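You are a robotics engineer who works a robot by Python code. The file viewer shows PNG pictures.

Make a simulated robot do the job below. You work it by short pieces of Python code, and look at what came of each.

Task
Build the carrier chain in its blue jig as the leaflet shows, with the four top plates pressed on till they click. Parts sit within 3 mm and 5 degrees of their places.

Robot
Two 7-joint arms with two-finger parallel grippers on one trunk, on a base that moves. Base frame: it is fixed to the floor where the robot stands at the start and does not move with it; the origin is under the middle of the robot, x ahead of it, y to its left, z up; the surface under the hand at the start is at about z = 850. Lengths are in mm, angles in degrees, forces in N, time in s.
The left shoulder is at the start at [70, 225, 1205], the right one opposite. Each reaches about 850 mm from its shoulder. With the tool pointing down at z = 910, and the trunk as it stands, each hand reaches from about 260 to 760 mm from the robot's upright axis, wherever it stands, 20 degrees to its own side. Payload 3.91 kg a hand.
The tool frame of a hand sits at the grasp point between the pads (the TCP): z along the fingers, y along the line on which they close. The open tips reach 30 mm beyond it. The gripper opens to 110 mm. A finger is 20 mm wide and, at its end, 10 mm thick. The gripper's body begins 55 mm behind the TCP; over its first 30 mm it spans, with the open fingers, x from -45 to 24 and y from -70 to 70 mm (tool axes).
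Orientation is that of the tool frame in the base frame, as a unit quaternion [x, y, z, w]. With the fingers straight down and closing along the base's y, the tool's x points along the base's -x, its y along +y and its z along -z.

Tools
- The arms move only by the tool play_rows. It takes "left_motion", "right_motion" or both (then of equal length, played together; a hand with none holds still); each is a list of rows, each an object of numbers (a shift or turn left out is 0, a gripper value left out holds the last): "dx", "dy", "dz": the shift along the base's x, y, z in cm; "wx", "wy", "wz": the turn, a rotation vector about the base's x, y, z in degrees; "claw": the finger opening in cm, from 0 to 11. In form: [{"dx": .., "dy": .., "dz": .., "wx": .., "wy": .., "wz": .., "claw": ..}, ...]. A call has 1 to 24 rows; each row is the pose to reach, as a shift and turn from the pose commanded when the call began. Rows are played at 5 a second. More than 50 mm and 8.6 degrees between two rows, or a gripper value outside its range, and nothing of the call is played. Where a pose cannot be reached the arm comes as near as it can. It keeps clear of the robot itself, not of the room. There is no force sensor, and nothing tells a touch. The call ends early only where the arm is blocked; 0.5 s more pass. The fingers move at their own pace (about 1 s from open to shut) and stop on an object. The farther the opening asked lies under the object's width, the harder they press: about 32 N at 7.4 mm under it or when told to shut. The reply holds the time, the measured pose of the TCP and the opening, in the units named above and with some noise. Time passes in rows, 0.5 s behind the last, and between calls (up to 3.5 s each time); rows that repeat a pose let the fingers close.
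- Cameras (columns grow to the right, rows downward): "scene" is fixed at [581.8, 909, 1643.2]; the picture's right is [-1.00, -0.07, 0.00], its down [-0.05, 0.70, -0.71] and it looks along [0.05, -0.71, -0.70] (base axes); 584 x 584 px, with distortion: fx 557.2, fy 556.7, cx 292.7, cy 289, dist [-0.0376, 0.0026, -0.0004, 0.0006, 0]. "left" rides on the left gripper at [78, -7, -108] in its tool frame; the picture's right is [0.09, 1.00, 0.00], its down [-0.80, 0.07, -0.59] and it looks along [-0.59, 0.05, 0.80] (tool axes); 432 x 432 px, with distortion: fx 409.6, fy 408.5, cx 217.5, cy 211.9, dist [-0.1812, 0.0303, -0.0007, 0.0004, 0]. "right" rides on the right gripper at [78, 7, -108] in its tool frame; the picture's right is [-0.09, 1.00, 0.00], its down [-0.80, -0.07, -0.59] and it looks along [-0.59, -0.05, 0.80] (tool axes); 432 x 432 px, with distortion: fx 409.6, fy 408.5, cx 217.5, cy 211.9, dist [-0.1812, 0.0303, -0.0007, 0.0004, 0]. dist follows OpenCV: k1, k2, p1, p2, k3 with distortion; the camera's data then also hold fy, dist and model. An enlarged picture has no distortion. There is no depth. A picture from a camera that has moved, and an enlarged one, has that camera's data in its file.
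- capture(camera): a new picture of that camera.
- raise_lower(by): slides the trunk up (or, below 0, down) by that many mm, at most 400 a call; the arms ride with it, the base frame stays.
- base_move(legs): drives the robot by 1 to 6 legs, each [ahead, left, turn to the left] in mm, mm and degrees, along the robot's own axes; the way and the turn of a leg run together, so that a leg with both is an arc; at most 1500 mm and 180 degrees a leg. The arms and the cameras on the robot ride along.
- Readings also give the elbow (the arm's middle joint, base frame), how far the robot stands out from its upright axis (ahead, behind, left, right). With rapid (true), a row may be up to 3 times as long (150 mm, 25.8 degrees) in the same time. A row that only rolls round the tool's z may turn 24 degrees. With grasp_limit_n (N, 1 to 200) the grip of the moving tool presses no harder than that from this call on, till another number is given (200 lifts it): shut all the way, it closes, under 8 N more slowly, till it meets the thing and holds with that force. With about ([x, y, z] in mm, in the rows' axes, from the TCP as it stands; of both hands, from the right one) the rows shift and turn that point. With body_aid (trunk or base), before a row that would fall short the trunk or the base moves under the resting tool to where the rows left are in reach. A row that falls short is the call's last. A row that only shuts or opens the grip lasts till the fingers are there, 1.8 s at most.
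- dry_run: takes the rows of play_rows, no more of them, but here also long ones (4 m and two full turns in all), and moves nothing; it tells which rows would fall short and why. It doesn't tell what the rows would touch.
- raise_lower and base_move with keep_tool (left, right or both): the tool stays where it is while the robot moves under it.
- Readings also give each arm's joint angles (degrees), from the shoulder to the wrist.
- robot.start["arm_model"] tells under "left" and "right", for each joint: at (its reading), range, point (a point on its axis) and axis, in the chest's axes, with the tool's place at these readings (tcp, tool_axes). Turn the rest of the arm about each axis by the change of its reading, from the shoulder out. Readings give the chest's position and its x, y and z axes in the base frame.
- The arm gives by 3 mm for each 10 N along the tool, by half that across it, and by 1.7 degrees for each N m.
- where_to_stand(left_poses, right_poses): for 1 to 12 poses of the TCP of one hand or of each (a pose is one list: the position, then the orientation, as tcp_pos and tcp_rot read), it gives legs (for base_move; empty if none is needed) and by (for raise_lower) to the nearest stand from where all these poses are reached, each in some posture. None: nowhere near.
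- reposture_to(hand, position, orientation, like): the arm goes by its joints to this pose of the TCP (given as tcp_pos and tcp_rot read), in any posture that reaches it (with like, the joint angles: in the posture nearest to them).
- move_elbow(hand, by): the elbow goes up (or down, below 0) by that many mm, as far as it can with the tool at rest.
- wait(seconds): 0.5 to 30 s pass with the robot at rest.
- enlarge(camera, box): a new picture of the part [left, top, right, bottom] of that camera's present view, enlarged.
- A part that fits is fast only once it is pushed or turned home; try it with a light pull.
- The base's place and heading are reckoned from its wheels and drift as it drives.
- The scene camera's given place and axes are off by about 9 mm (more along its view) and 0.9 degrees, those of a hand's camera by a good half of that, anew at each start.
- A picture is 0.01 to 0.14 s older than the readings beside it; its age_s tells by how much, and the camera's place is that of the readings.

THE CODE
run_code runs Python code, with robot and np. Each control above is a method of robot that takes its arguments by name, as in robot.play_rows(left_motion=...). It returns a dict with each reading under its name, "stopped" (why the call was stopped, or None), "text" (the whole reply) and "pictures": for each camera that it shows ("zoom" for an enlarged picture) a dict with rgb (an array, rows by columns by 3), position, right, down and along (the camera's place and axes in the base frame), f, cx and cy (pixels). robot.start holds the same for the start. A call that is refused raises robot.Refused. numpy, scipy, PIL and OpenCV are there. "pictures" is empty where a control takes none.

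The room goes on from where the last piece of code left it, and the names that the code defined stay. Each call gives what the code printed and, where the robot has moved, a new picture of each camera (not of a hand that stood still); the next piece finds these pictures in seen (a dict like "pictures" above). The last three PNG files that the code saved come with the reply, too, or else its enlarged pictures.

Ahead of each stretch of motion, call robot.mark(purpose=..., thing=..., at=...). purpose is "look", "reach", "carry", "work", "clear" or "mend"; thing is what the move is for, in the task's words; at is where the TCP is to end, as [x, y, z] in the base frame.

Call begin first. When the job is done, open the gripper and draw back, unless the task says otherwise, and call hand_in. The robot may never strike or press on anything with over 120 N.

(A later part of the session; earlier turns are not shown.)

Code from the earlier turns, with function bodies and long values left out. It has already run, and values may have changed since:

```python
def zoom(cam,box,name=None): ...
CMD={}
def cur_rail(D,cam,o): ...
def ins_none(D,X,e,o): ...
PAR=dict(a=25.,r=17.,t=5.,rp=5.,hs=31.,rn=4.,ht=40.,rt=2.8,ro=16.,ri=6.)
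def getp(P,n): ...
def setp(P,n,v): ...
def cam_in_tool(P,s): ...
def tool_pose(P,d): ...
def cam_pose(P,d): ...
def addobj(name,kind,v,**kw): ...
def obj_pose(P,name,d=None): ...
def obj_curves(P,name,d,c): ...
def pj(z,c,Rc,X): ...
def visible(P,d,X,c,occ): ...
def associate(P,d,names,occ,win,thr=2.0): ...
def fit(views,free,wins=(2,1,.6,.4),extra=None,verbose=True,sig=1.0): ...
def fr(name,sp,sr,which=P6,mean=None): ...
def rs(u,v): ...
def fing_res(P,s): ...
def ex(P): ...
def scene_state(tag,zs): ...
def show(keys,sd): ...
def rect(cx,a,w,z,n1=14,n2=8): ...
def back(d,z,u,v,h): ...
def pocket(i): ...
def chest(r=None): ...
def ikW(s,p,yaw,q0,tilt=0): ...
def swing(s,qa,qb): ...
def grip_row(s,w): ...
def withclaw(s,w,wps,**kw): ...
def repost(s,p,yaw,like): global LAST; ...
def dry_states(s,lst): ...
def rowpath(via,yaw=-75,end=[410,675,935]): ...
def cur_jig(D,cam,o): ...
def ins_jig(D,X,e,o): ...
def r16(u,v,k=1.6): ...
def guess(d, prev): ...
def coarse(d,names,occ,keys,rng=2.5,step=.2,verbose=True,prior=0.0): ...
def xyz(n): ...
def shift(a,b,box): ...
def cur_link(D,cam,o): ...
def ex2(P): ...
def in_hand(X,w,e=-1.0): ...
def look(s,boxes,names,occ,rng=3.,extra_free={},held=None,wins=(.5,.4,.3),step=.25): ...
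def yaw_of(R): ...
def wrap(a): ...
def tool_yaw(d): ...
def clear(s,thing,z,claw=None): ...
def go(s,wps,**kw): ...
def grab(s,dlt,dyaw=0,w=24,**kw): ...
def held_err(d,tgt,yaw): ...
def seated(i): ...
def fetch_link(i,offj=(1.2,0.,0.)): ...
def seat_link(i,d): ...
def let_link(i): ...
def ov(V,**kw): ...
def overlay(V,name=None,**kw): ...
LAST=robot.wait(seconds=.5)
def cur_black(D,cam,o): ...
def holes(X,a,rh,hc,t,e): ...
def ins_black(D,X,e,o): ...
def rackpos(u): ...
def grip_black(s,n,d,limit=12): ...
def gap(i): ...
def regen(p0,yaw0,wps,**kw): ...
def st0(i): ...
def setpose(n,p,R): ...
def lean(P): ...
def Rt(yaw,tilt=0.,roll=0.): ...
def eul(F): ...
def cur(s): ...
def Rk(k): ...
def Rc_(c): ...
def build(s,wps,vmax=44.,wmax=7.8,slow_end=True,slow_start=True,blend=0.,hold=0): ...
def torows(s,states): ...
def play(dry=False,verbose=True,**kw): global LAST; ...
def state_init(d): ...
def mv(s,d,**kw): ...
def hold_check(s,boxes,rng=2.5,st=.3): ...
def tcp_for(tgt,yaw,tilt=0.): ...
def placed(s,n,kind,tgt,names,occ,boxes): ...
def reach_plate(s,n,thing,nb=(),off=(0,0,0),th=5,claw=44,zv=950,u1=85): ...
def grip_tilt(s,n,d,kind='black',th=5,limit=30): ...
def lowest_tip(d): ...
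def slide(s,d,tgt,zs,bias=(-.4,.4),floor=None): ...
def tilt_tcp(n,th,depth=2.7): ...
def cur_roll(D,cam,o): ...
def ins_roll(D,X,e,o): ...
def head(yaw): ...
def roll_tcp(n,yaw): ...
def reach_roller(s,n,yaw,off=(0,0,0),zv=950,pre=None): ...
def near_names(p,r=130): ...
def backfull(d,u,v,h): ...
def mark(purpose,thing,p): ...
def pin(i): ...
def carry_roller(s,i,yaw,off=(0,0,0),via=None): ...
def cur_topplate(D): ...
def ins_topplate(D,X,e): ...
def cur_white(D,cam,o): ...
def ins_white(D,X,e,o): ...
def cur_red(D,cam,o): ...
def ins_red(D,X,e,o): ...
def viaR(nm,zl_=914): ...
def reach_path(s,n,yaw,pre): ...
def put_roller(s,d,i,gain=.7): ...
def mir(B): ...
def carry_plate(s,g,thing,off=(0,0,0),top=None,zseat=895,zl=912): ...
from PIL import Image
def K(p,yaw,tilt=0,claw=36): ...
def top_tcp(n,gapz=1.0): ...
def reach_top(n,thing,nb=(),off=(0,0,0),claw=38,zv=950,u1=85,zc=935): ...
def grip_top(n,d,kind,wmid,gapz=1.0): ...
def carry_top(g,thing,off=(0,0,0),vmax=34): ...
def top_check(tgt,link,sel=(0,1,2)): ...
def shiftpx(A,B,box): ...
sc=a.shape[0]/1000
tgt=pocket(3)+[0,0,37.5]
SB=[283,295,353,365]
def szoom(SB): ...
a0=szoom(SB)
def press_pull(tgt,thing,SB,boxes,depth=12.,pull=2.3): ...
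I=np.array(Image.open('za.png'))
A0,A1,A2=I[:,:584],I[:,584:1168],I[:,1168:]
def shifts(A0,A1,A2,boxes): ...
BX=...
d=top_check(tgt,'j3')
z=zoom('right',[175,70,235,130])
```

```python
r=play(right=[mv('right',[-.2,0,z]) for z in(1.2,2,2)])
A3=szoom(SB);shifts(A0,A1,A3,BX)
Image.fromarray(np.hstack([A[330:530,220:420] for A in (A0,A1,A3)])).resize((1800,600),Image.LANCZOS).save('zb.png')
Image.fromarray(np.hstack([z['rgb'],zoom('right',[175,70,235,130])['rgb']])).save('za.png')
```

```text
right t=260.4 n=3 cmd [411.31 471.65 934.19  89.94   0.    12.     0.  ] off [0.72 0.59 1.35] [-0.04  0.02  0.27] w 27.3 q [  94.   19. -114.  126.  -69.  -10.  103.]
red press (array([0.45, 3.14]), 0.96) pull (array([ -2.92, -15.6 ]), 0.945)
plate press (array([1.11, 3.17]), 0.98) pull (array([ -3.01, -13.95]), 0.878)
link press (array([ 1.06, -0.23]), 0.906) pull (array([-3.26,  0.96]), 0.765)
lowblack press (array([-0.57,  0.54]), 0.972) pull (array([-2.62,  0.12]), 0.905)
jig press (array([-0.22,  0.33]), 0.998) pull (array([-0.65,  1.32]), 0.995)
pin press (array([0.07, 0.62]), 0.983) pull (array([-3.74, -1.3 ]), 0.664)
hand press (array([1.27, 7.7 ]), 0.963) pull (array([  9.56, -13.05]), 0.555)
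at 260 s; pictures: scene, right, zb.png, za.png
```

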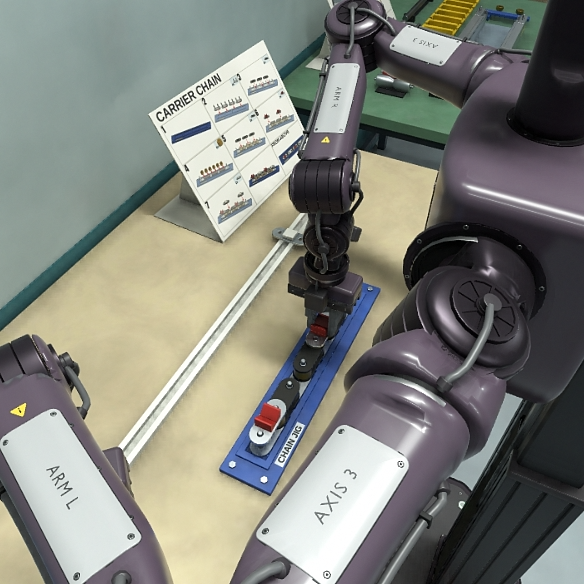

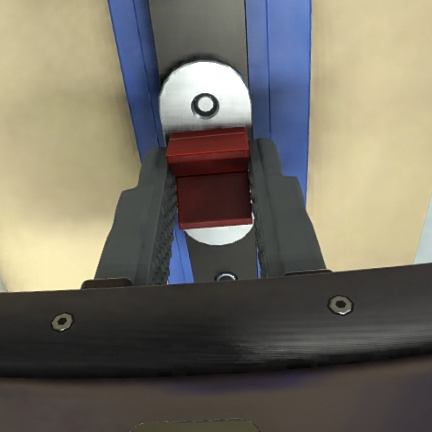

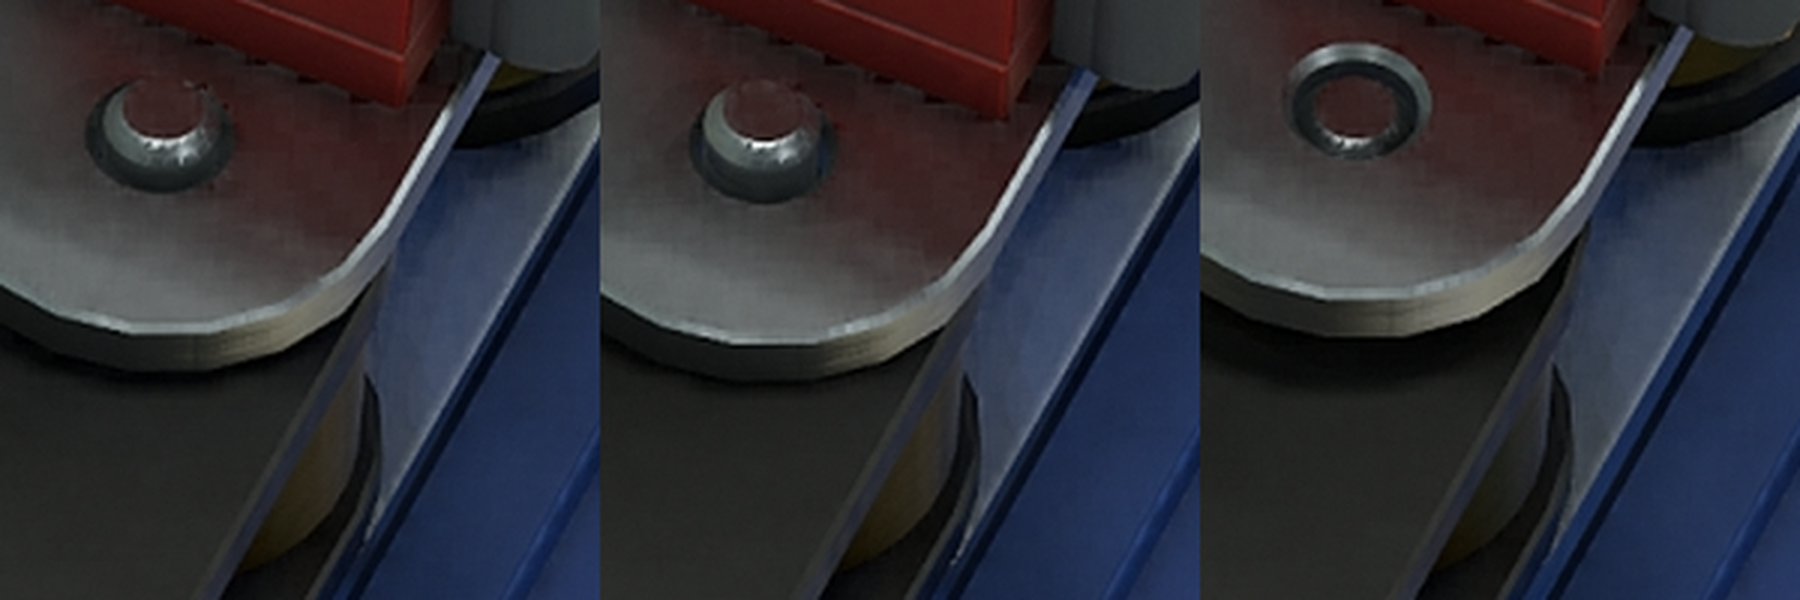

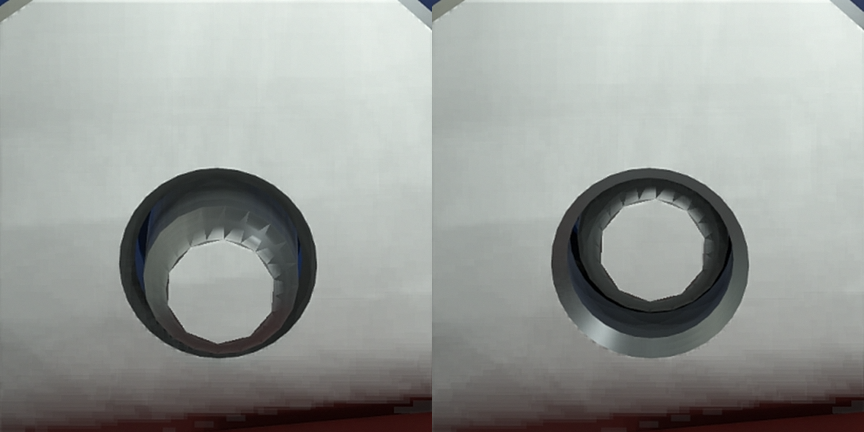

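```python
c=CMD['right']['p'].copy()
mark('mend','red top plate',[c[0],c[1],tgt[2]+30.5])
r=play(right=[mv('right',[0,0,z]) for z in(3.5,7.5,9)])
d=top_check(tgt,'j3',sel=(0,1,2))
Image.fromarray(szoom(SB)).resize((1000,1000),Image.LANCZOS).save('za.png')
```

```text
right t=261.5 n=3 cmd [411.31 471.65 943.19  89.94   0.    12.     0.  ] off [-0.34  0.24  1.82] [-0.1   0.06  0.26] w 27.3 q [  95.   20. -113.  126.  -70.   -9.  104.]
coarse ['h'] [-0. -0. -0.] 0.751 next [ 0.45 -0.   -0.9 ] 0.721
coarse ['jig', 'j2', 'j3', 'j4', 'p2', 'p3', 'q3', 'q4', 'q5', 'q6', 'q7', 's2', 's3'] [-0.5 -1.   1. ] 0.706 next [-0.5   0.    0.25] 0.705
edges 844 median px 0.37 extra 
R112 corr [-0.54 -0.99  0.73  0.04  0.01 -0.01] true-cmd [-0.88 -0.75  2.56] held [  0.01  -0.01 -29.41   0.12  -0.18   0.17]
err (array([ -0.3 ,   1.16, -14.94]), np.float64(-0.19972821608445201)) tilt [0.13 0.19 0.21]
at 261 s; pictures: scene, right, o87.png, za.png
```

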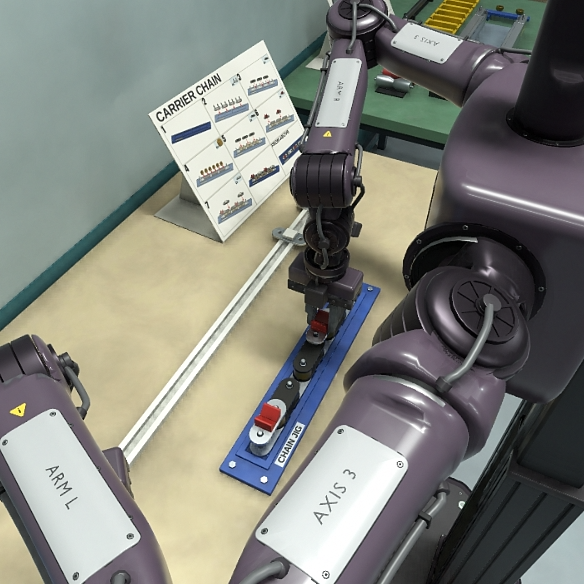

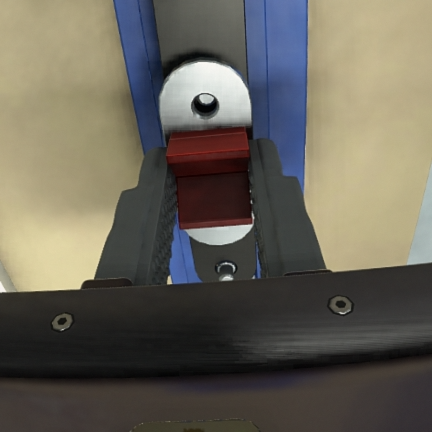

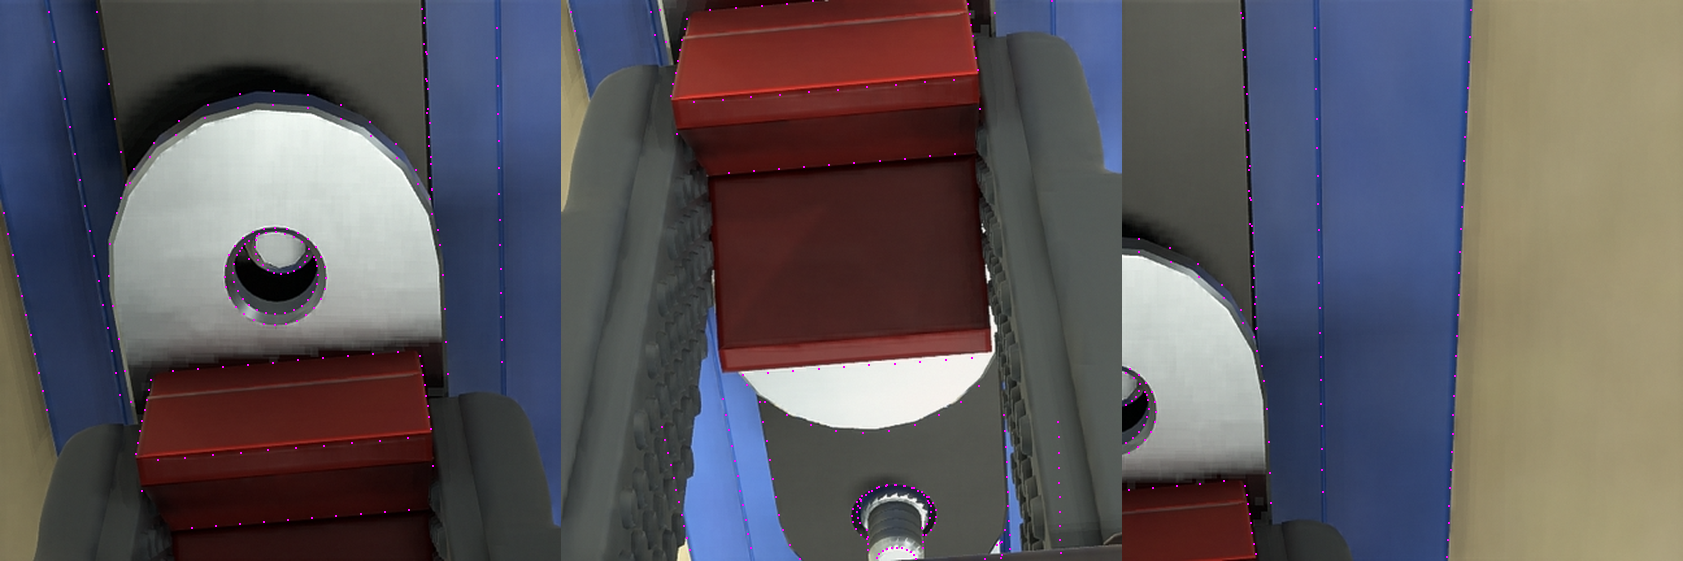

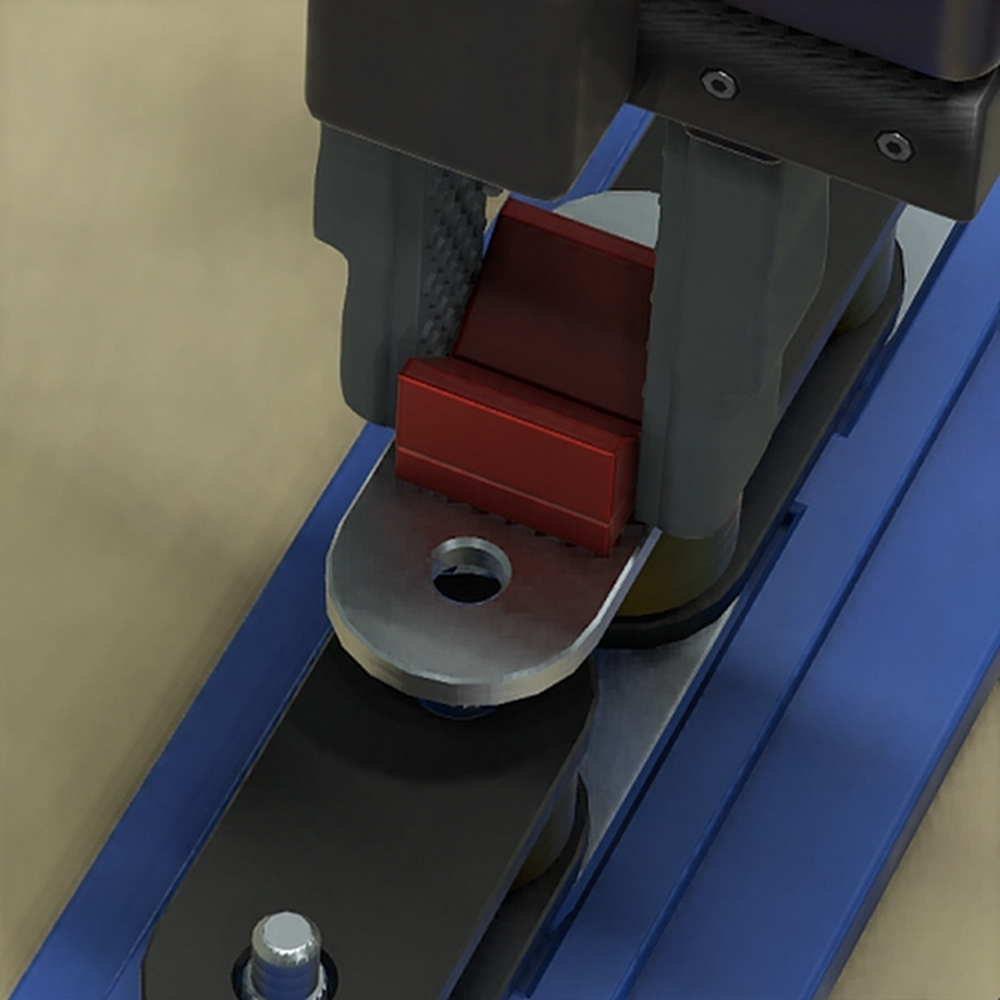

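```python
zc=CMD['right']['p'][2]
r=play(right=[mv('right',[-.4,.4,z-zc],yaw=-.2) for z in(941,938.5,936,933,930.2)])
d=top_check(tgt,'j3')
```

```text
right t=262.7 n=5 cmd [410.91 472.05 930.2   89.74   0.    12.     0.  ] off [-0.3   0.07  1.74] [-0.1   0.24 -0.08] w 27.3 q [  93.   19. -114.  125.  -69.  -11.  103.]
coarse ['h'] [-0.   -0.   -0.45] 0.747 next [ 0.45 -0.   -1.35] 0.721
coarse ['jig', 'j2', 'j3', 'j4', 'p2', 'p3', 'q3', 'q4', 'q5', 'q6', 'q7', 's2', 's3'] [ 0.   -0.5   1.25] 0.72 next [ 0.   -0.25  0.25] 0.714
edges 764 median px 0.51 extra 
R113 corr [-0.09 -0.56  1.42  0.01 -0.01 -0.02] true-cmd [-0.39 -0.49  3.16] held [  0.17  -0.03 -30.17   0.08  -0.24   0.21]
err (array([-0.31,  0.35, -1.79]), np.float64(0.3107499313407658)) tilt [ 0.14  0.31 -0.3 ]
at 263 s; pictures: scene, right, o88.png
```

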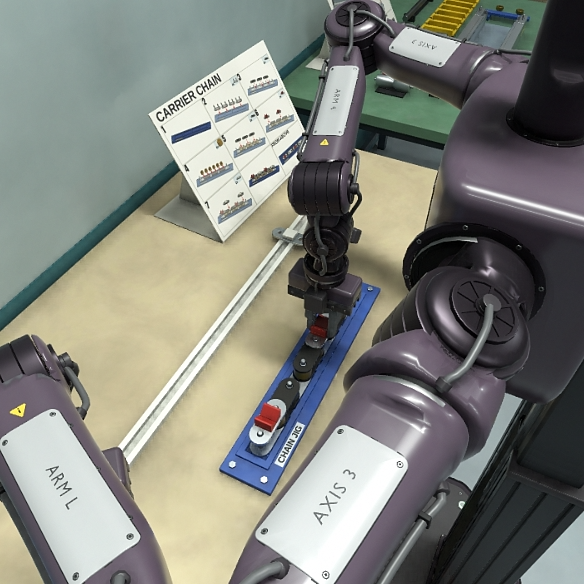

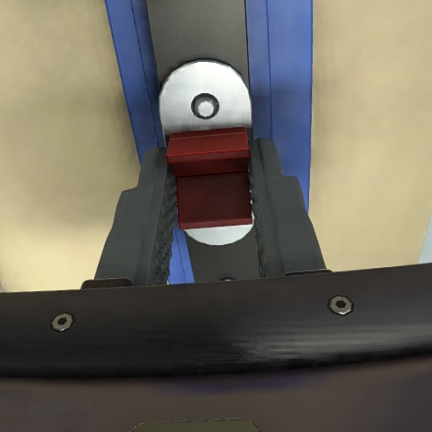

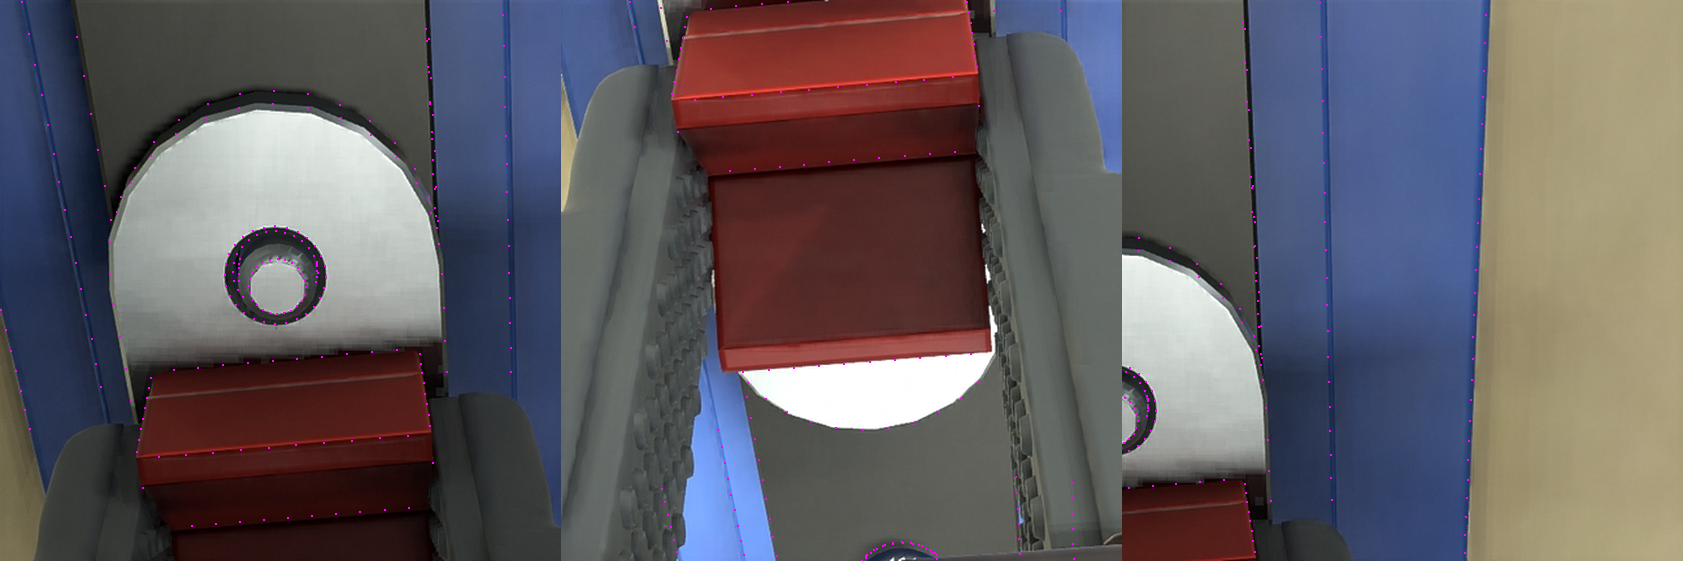

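```python
def press_pull(tgt,thing,SB,boxes,depth,zt,crop):
    global PP
    c=CMD['right']['p'].copy()
    mark('work',thing,[c[0],c[1],tgt[2]+30.5]);hz=lambda:zoom('right',[175,70,235,130])['rgb'];A0=szoom(SB);Z0=hz()
    play(right=[mv('right',[0,0,z]) for z in(-3,-7,-11,-depth,-depth,-depth)])
    A1=szoom(SB);Z1=hz()
    if LAST['stopped']:return
    zc=CMD['right']['p'][2]
    play(right=[mv('right',[0,0,z-zc]) for z in(zc+7,zt-5.5,zt-3,zt-1.2,zt,zt)])
    A2=szoom(SB);Z2=hz();PP=(A0,A1,A2,Z0,Z1,Z2)
    x0,y0,w=crop
    Image.fromarray(np.hstack([A[y0:y0+w,x0:x0+w] for A in (A0,A1,A2)])).resize((1800,600),Image.LANCZOS).save('za.png')
    Image.fromarray(np.hstack([Z0,Z1,Z2])).save('zb.png');shifts(A0,A1,A2,boxes)
press_pull(tgt,'red top plate',SB,BX,14,934.4,(200,300,260))
```

```text
right t=264.0 n=6 cmd [410.91 472.05 916.2   89.74   0.    12.     0.  ] off [-1.02 -0.2  14.08] [-0.16 -0.07 -0.08] w 27.3 q [  93.   19. -114.  125.  -69.  -11.  103.]
right t=265.5 n=6 cmd [410.91 472.05 934.4   89.74   0.    12.     0.  ] off [-0.05  0.27  1.4 ] [-0.12  0.22  0.14] w 27.3 q [  93.   19. -114.  125.  -69.  -10.  103.]
red press (array([0.87, 4.89]), 0.951) pull (array([ -3.66, -17.39]), 0.937)
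plate press (array([0.85, 4.61]), 0.973) pull (array([ -0.92, -14.42]), 0.858)
link press (array([-0.07,  0.6 ]), 0.948) pull (array([-2.38,  3.49]), 0.881)
lowblack press (array([-0.17,  0.33]), 0.987) pull (array([-0.07, -0.02]), 0.981)
jig press (array([-0.02,  0.02]), 0.998) pull (array([-0.84,  1.59]), 0.996)
pin press (array([-0.19,  0.67]), 0.978) pull (array([-0.76, -0.16]), 0.727)
hand press (array([2.72, 6.98]), 0.969) pull (array([-5.56, 10.38]), 0.248)
at 266 s; pictures: scene, right, za.png, zb.png
```

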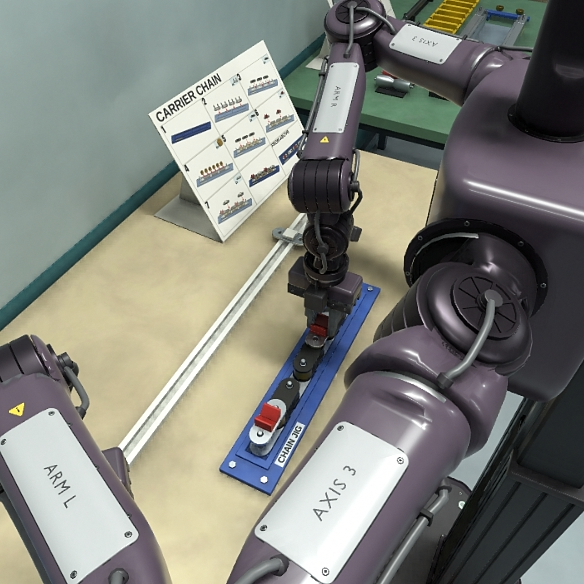

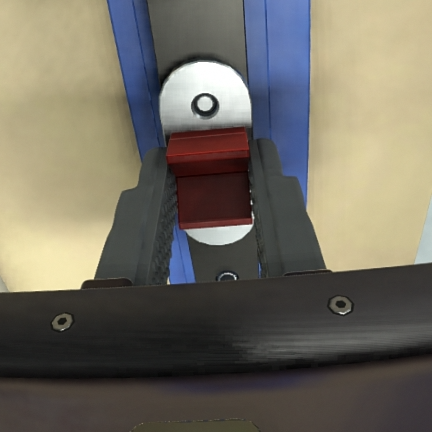

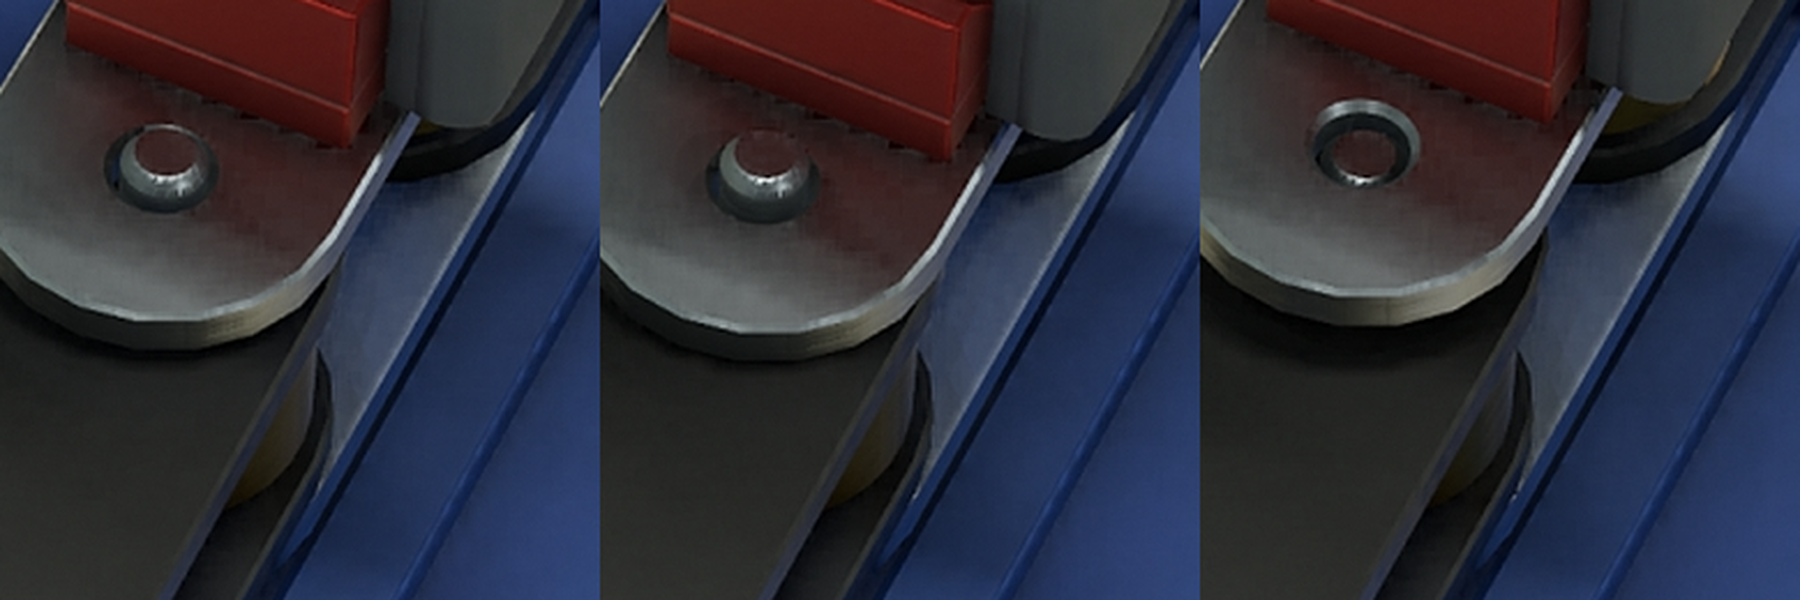

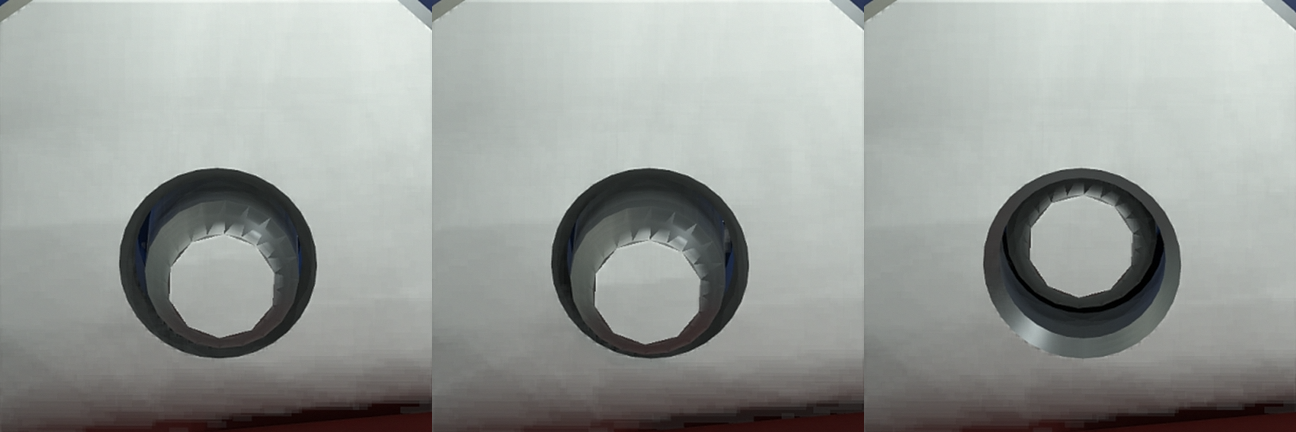

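```python
c=CMD['right']['p'].copy();zc=c[2]
mark('mend','red top plate',[c[0],c[1],tgt[2]+30.5])
r=play(right=[mv('right',[0,0,z-zc]) for z in(939,948,957,959,955,948,943)])
d=top_check(tgt,'j3')
```

```text
right t=267.4 n=7 cmd [410.91 472.05 943.    89.74   0.    12.     0.  ] off [-1.24  0.38  1.37] [-0.15  0.23 -0.02] w 27.3 q [  94.   20. -113.  126.  -70.  -10.  104.]
coarse ['h'] [-0.   -0.    0.15] 0.761 next [ 0.45 -0.   -0.75] 0.729
coarse ['jig', 'j2', 'j3', 'j4', 'p2', 'p3', 'q3', 'q4', 'q5', 'q6', 'q7', 's2', 's3'] [-0.25  0.25  0.5 ] 0.704 next [-0.25 -0.75  1.5 ] 0.699
edges 811 median px 0.53 extra 
R114 corr [-0.28  0.2   0.68 -0.05 -0.05 -0.01] true-cmd [-1.52  0.58  2.04] held [  0.16  -0.01 -29.89   0.08  -0.26   0.24]
err (array([  0.8 ,  -0.64, -13.75]), np.float64(0.2121508985732703)) tilt [ 0.06  0.26 -0.2 ]
at 267 s; pictures: scene, right, o89.png
```

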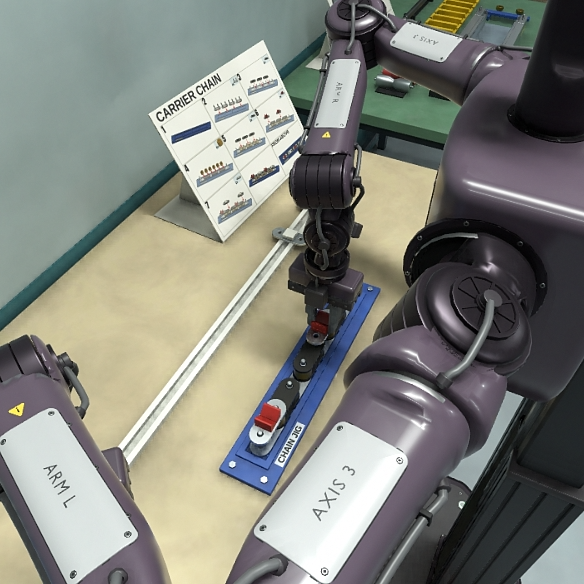

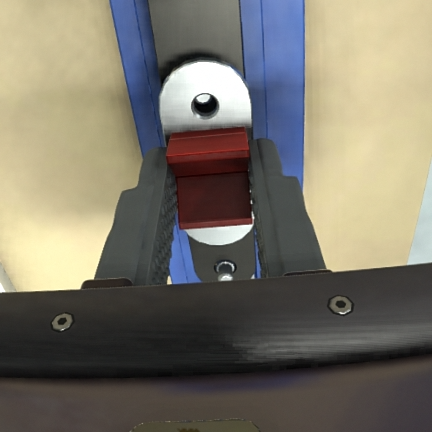

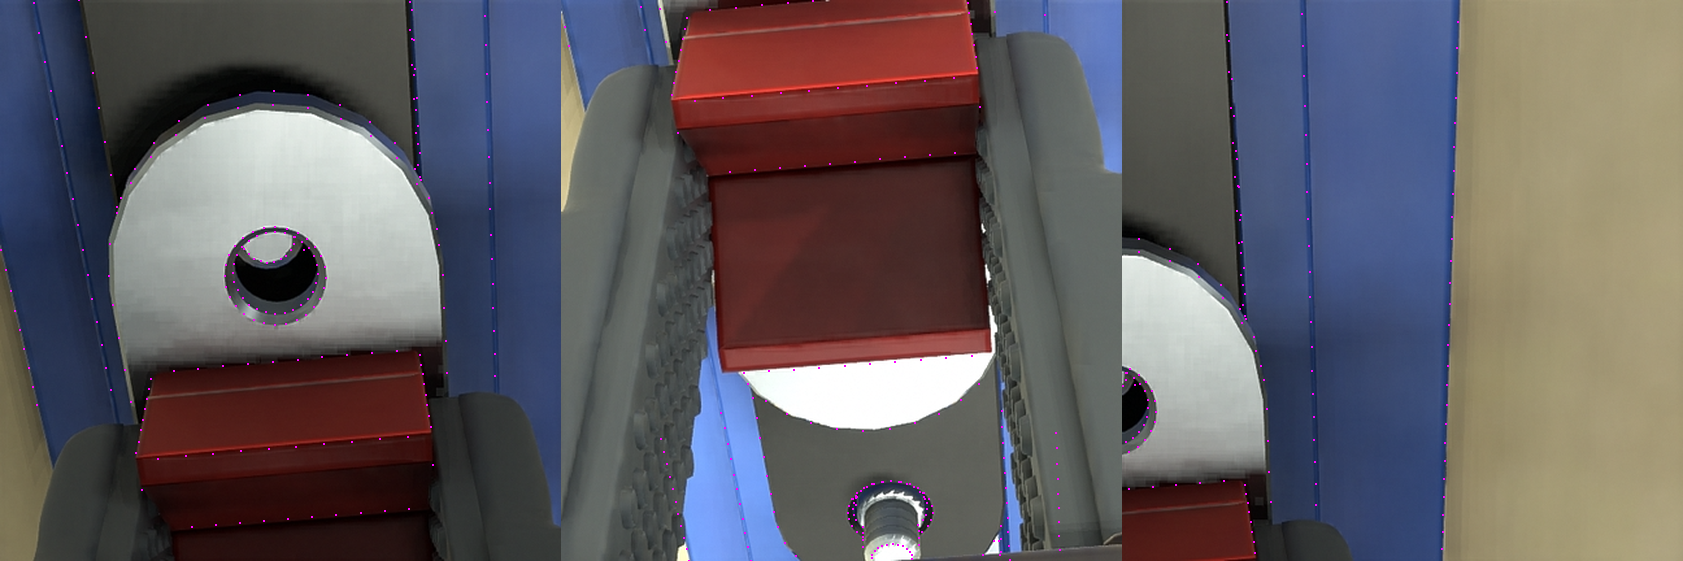

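```python
hz=lambda:zoom('right',[175,70,235,130])['rgb']
REC=[]
def rec():
    REC.append((CMD['right']['p'][2],szoom(SB),hz()))
def toz(zs,dl=(0,0),**kw):
    zc=CMD['right']['p'][2];return play(right=[mv('right',[*dl,z-zc],**kw) for z in zs])
def report(R,ref=0,crop=(200,300,260)):
    for z,A,Z in R:
        o=[]
        for k in('plate','pin','link'):
            try:o.append(shiftpx(R[ref][1],A,[int(v*sc) for v in BX[k]]))
            except Exception:o.append(None)
        try:h=shiftpx(R[ref][2],Z,[165,230,280,348])
        except Exception:h=None
        print(z,*o,'hand pin',h)
    x0,y0,w=crop;n=len(R)
    Image.fromarray(np.hstack([A[y0:y0+w,x0:x0+w] for z,A,Z in R])).resize((1800,1800//n),Image.LANCZOS).save('za.png')
    Image.fromarray(np.hstack([Z[140:390,95:345] for z,A,Z in R])).resize((1800,1800//n),Image.LANCZOS).save('zb.png')
toz((941,938.5,936,933,930.2),(.5,-.45),yaw=.1);rec()
mark('work','red top plate',[c[0],c[1],tgt[2]+30.5])
toz((928.5,927,927));rec()
toz((925.5,924,924));rec()
toz((921,918,917,917));rec()
report(REC,ref=3)
```

```text
right t=268.6 n=5 cmd [411.41 471.6  930.2   89.84   0.    12.     0.  ] off [-0.94  1.35  0.22] [-0.07  0.08 -0.01] w 27.3 q [  92.   19. -115.  125.  -69.  -12.  103.]
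right t=269.3 n=3 cmd [411.41 471.6  927.    89.84   0.    12.     0.  ] off [-1.02  1.34  3.4 ] [-0.08  0.06 -0.01] w 27.3 q [  92.   19. -115.  124.  -69.  -12.  103.]
right t=270.0 n=3 cmd [411.41 471.6  924.    89.84   0.    12.     0.  ] off [-1.02  1.35  6.36] [-0.07  0.06 -0.  ] w 27.3 q [  92.   19. -115.  124.  -69.  -12.  103.]
right t=270.9 n=4 cmd [411.41 471.6  917.    89.84   0.    12.     0.  ] off [-1.01  1.48 13.27] [-0.1   0.06  0.01] w 27.3 q [  92.   19. -115.  124.  -69.  -12.  102.]
930.2 (array([ 0.03, -0.99]), 0.995) (array([-0.01, -0.77]), 0.991) (array([-0.07, -0.22]), 0.991) hand pin (array([-0.4 ,  0.04]), 0.999)
927.0 (array([ 0.17, -0.7 ]), 0.995) (array([ 0.03, -0.55]), 0.989) (array([ 0.05, -0.14]), 0.991) hand pin (array([-0.23,  0.05]), 0.999)
924.0 (array([ 0.2 , -0.64]), 0.995) (array([ 0.09, -0.47]), 0.99) (array([-0.13,  0.15]), 0.991) hand pin (array([-0.15,  0.17]), 0.999)
917.0 (array([-0.01,  0.01]), 1.0) (array([ 0.02, -0.01]), 0.999) (array([0.01, 0.09]), 0.998) hand pin (array([ 0.  , -0.02]), 1.0)
at 271 s; pictures: scene, right, za.png, zb.png
```

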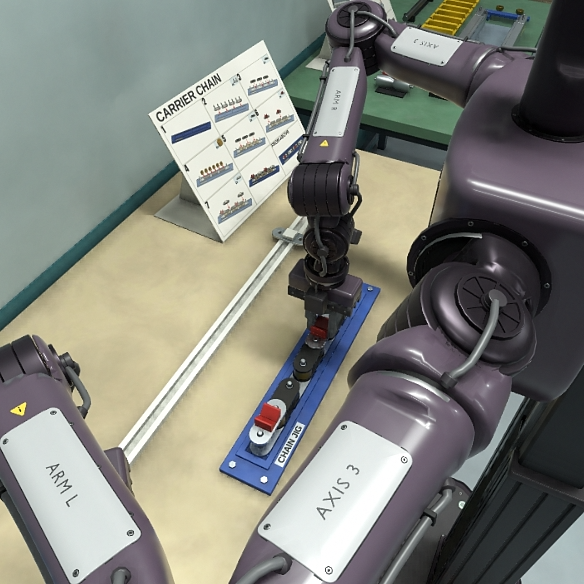

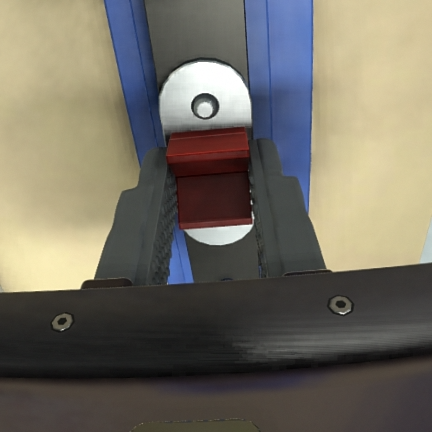

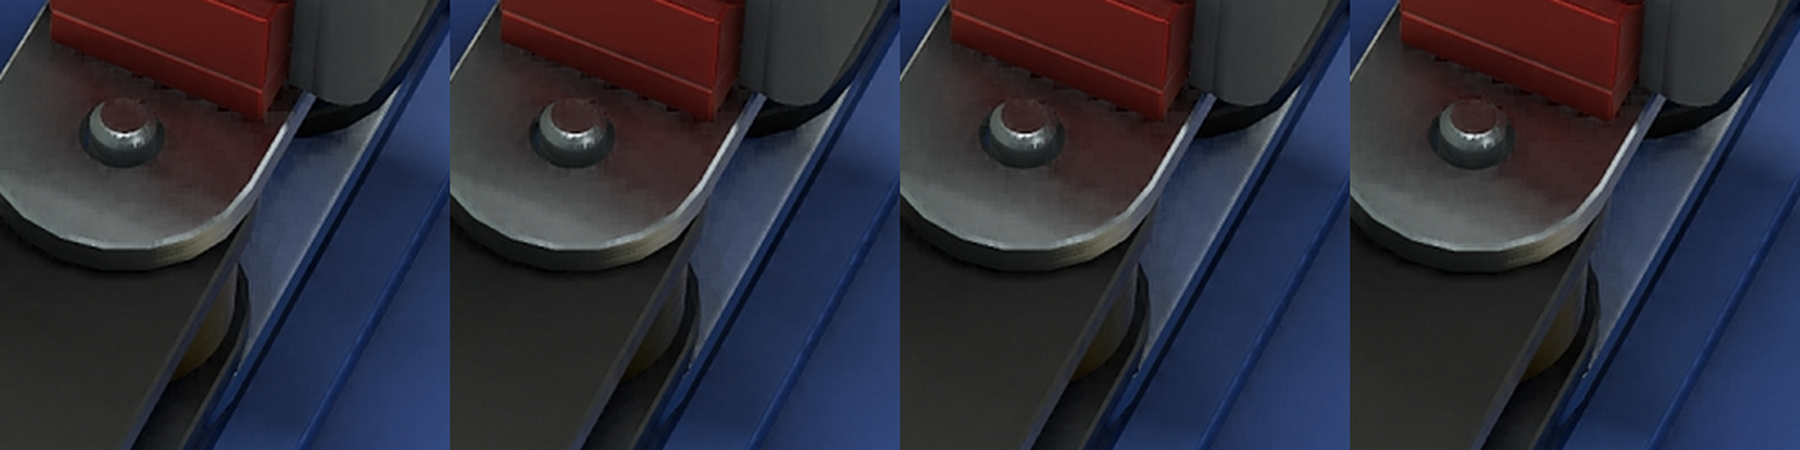

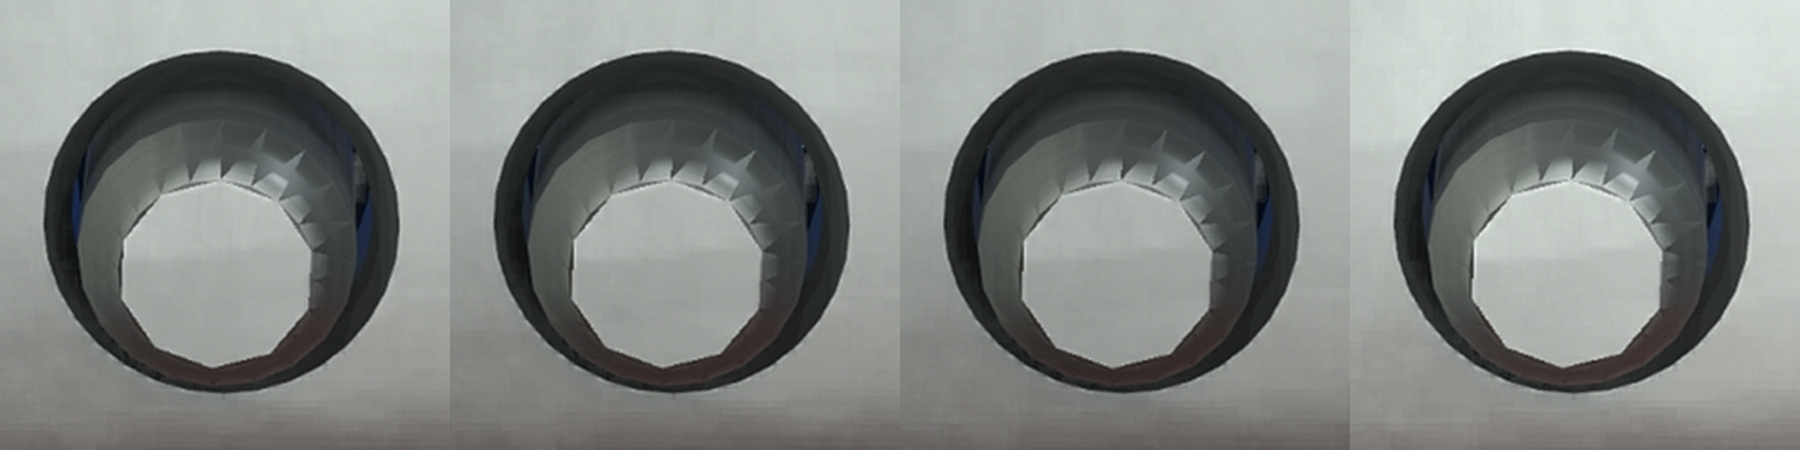

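```python
REC=[REC[3]]
for zs in((924,929,931.3,931.3),(932.6,932.6,932.6),(934,934,934)):
    toz(zs);rec()
    h=shiftpx(REC[0][2],REC[-1][2],[165,230,280,348]);print('pin in hole',h)
    if h[1]<.97 or abs(h[0][1])>6:break
report(REC)
```

```text
right t=271.9 n=4 cmd [411.41 471.6  931.3   89.84   0.    12.     0.  ] off [-0.89  1.22 -0.85] [-0.04  0.15  0.  ] w 27.3 q [  93.   19. -115.  125.  -68.  -11.  103.]
pin in hole (array([0.  , 0.05]), 0.999)
right t=272.5 n=3 cmd [411.41 471.6  932.6   89.84   0.    12.     0.  ] off [ 0.34 -0.14 -2.46] [-0.02  0.32 -0.17] w 27.3 q [  93.   19. -115.  125.  -68.  -11.  103.]
pin in hole (array([-0.14,  0.07]), 0.999)
right t=273.3 n=3 cmd [411.41 471.6  934.    89.84   0.    12.     0.  ] off [ 0.25 -0.1   1.99] [-0.1   0.18 -0.13] w 27.3 q [  93.   20. -115.  125.  -69.  -11.  103.]
pin in hole (array([  5.71, -29.33]), 0.943)
917.0 (array([-0.01,  0.01]), 1.0) (array([ 0.02, -0.01]), 0.999) (array([0.01, 0.09]), 0.998) hand pin (array([ 0.  , -0.02]), 1.0)
931.3 (array([ 0.05, -1.53]), 0.995) (array([-0.09, -1.42]), 0.986) (array([-0.07, -0.52]), 0.99) hand pin (array([0.  , 0.05]), 0.999)
932.6 (array([ 0.39, -3.49]), 0.994) (array([ 0.48, -3.33]), 0.986) (array([ 0.28, -1.32]), 0.977) hand pin (array([-0.14,  0.07]), 0.999)
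934.0 (array([  1.58, -17.28]), 0.87) (array([ 0.15, -2.17]), 0.786) (array([-0.69,  0.68]), 0.869) hand pin (array([  5.71, -29.33]), 0.943)
at 273 s; pictures: scene, right, za.png, zb.png
```

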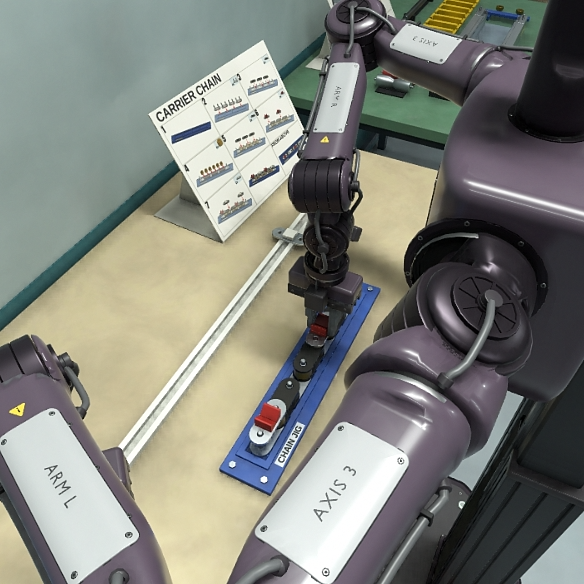

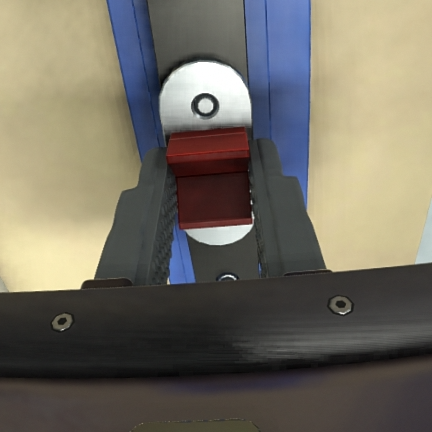

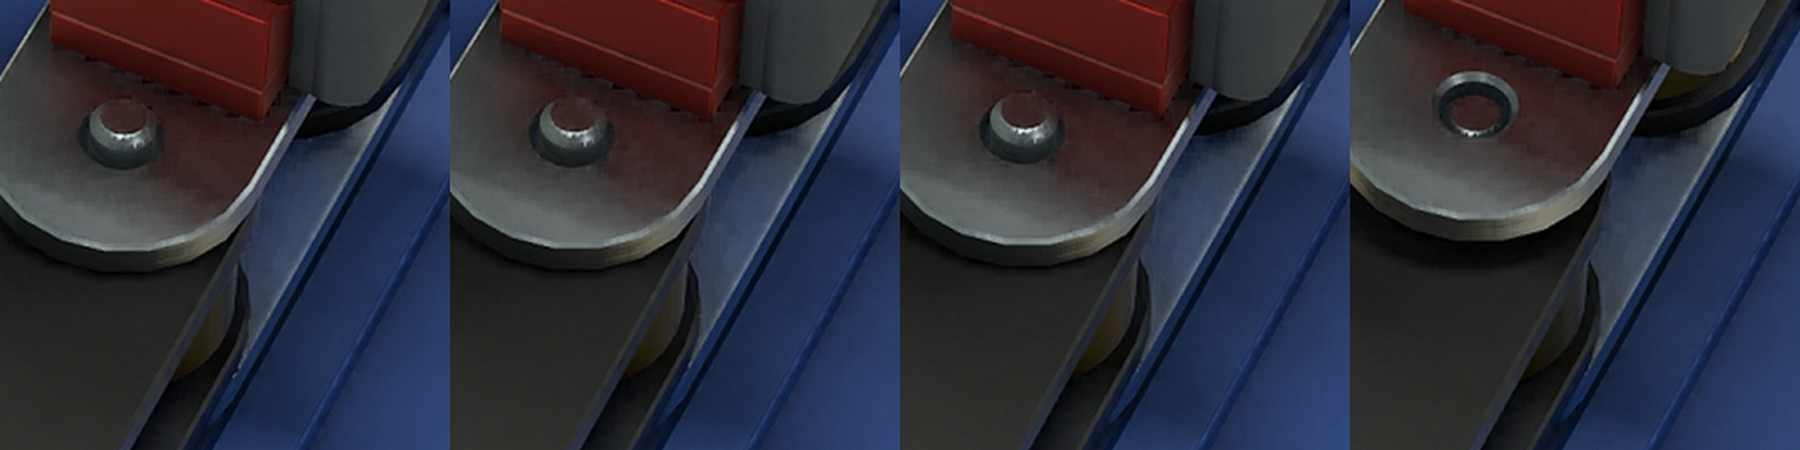

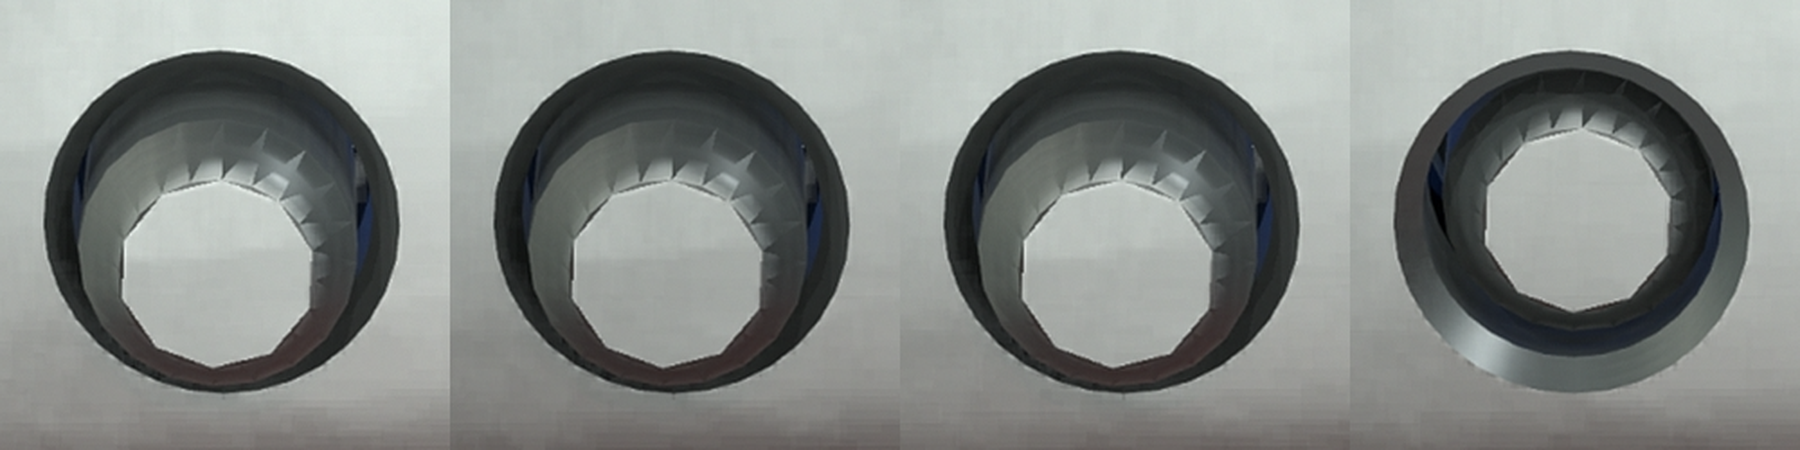

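```python
c=CMD['right']['p'].copy()
mark('mend','red top plate',[c[0],c[1],tgt[2]+30.5])
toz((938,943,945))
d=top_check(tgt,'j3')
```

```text
right t=274.0 n=3 cmd [411.41 471.6  945.    89.84   0.    12.     0.  ] off [-1.09  1.13  1.11] [-0.08  0.2  -0.21] w 27.3 q [  94.   20. -113.  126.  -70.   -9.  104.]
coarse ['h'] [-0. -0. -0.] 0.757 next [ 0.45 -0.   -0.9 ] 0.726
coarse ['jig', 'j2', 'j3', 'j4', 'p2', 'p3', 'q3', 'q4', 'q5', 'q6', 'q7', 's2', 's3'] [ 0.25 -1.5   0.5 ] 0.702 next [ 0.5  -0.5  -0.25] 0.693
edges 854 median px 0.42 extra 
R115 corr [ 0.31 -1.64  0.73 -0.   -0.   -0.  ] true-cmd [-0.78 -0.51  1.84] held [  0.06  -0.01 -29.53   0.1   -0.26   0.17]
err (array([ -0.44,   0.93, -15.91]), np.float64(0.36946153144268123)) tilt [ 0.17  0.3  -0.36]
at 274 s; pictures: scene, right, o90.png
```

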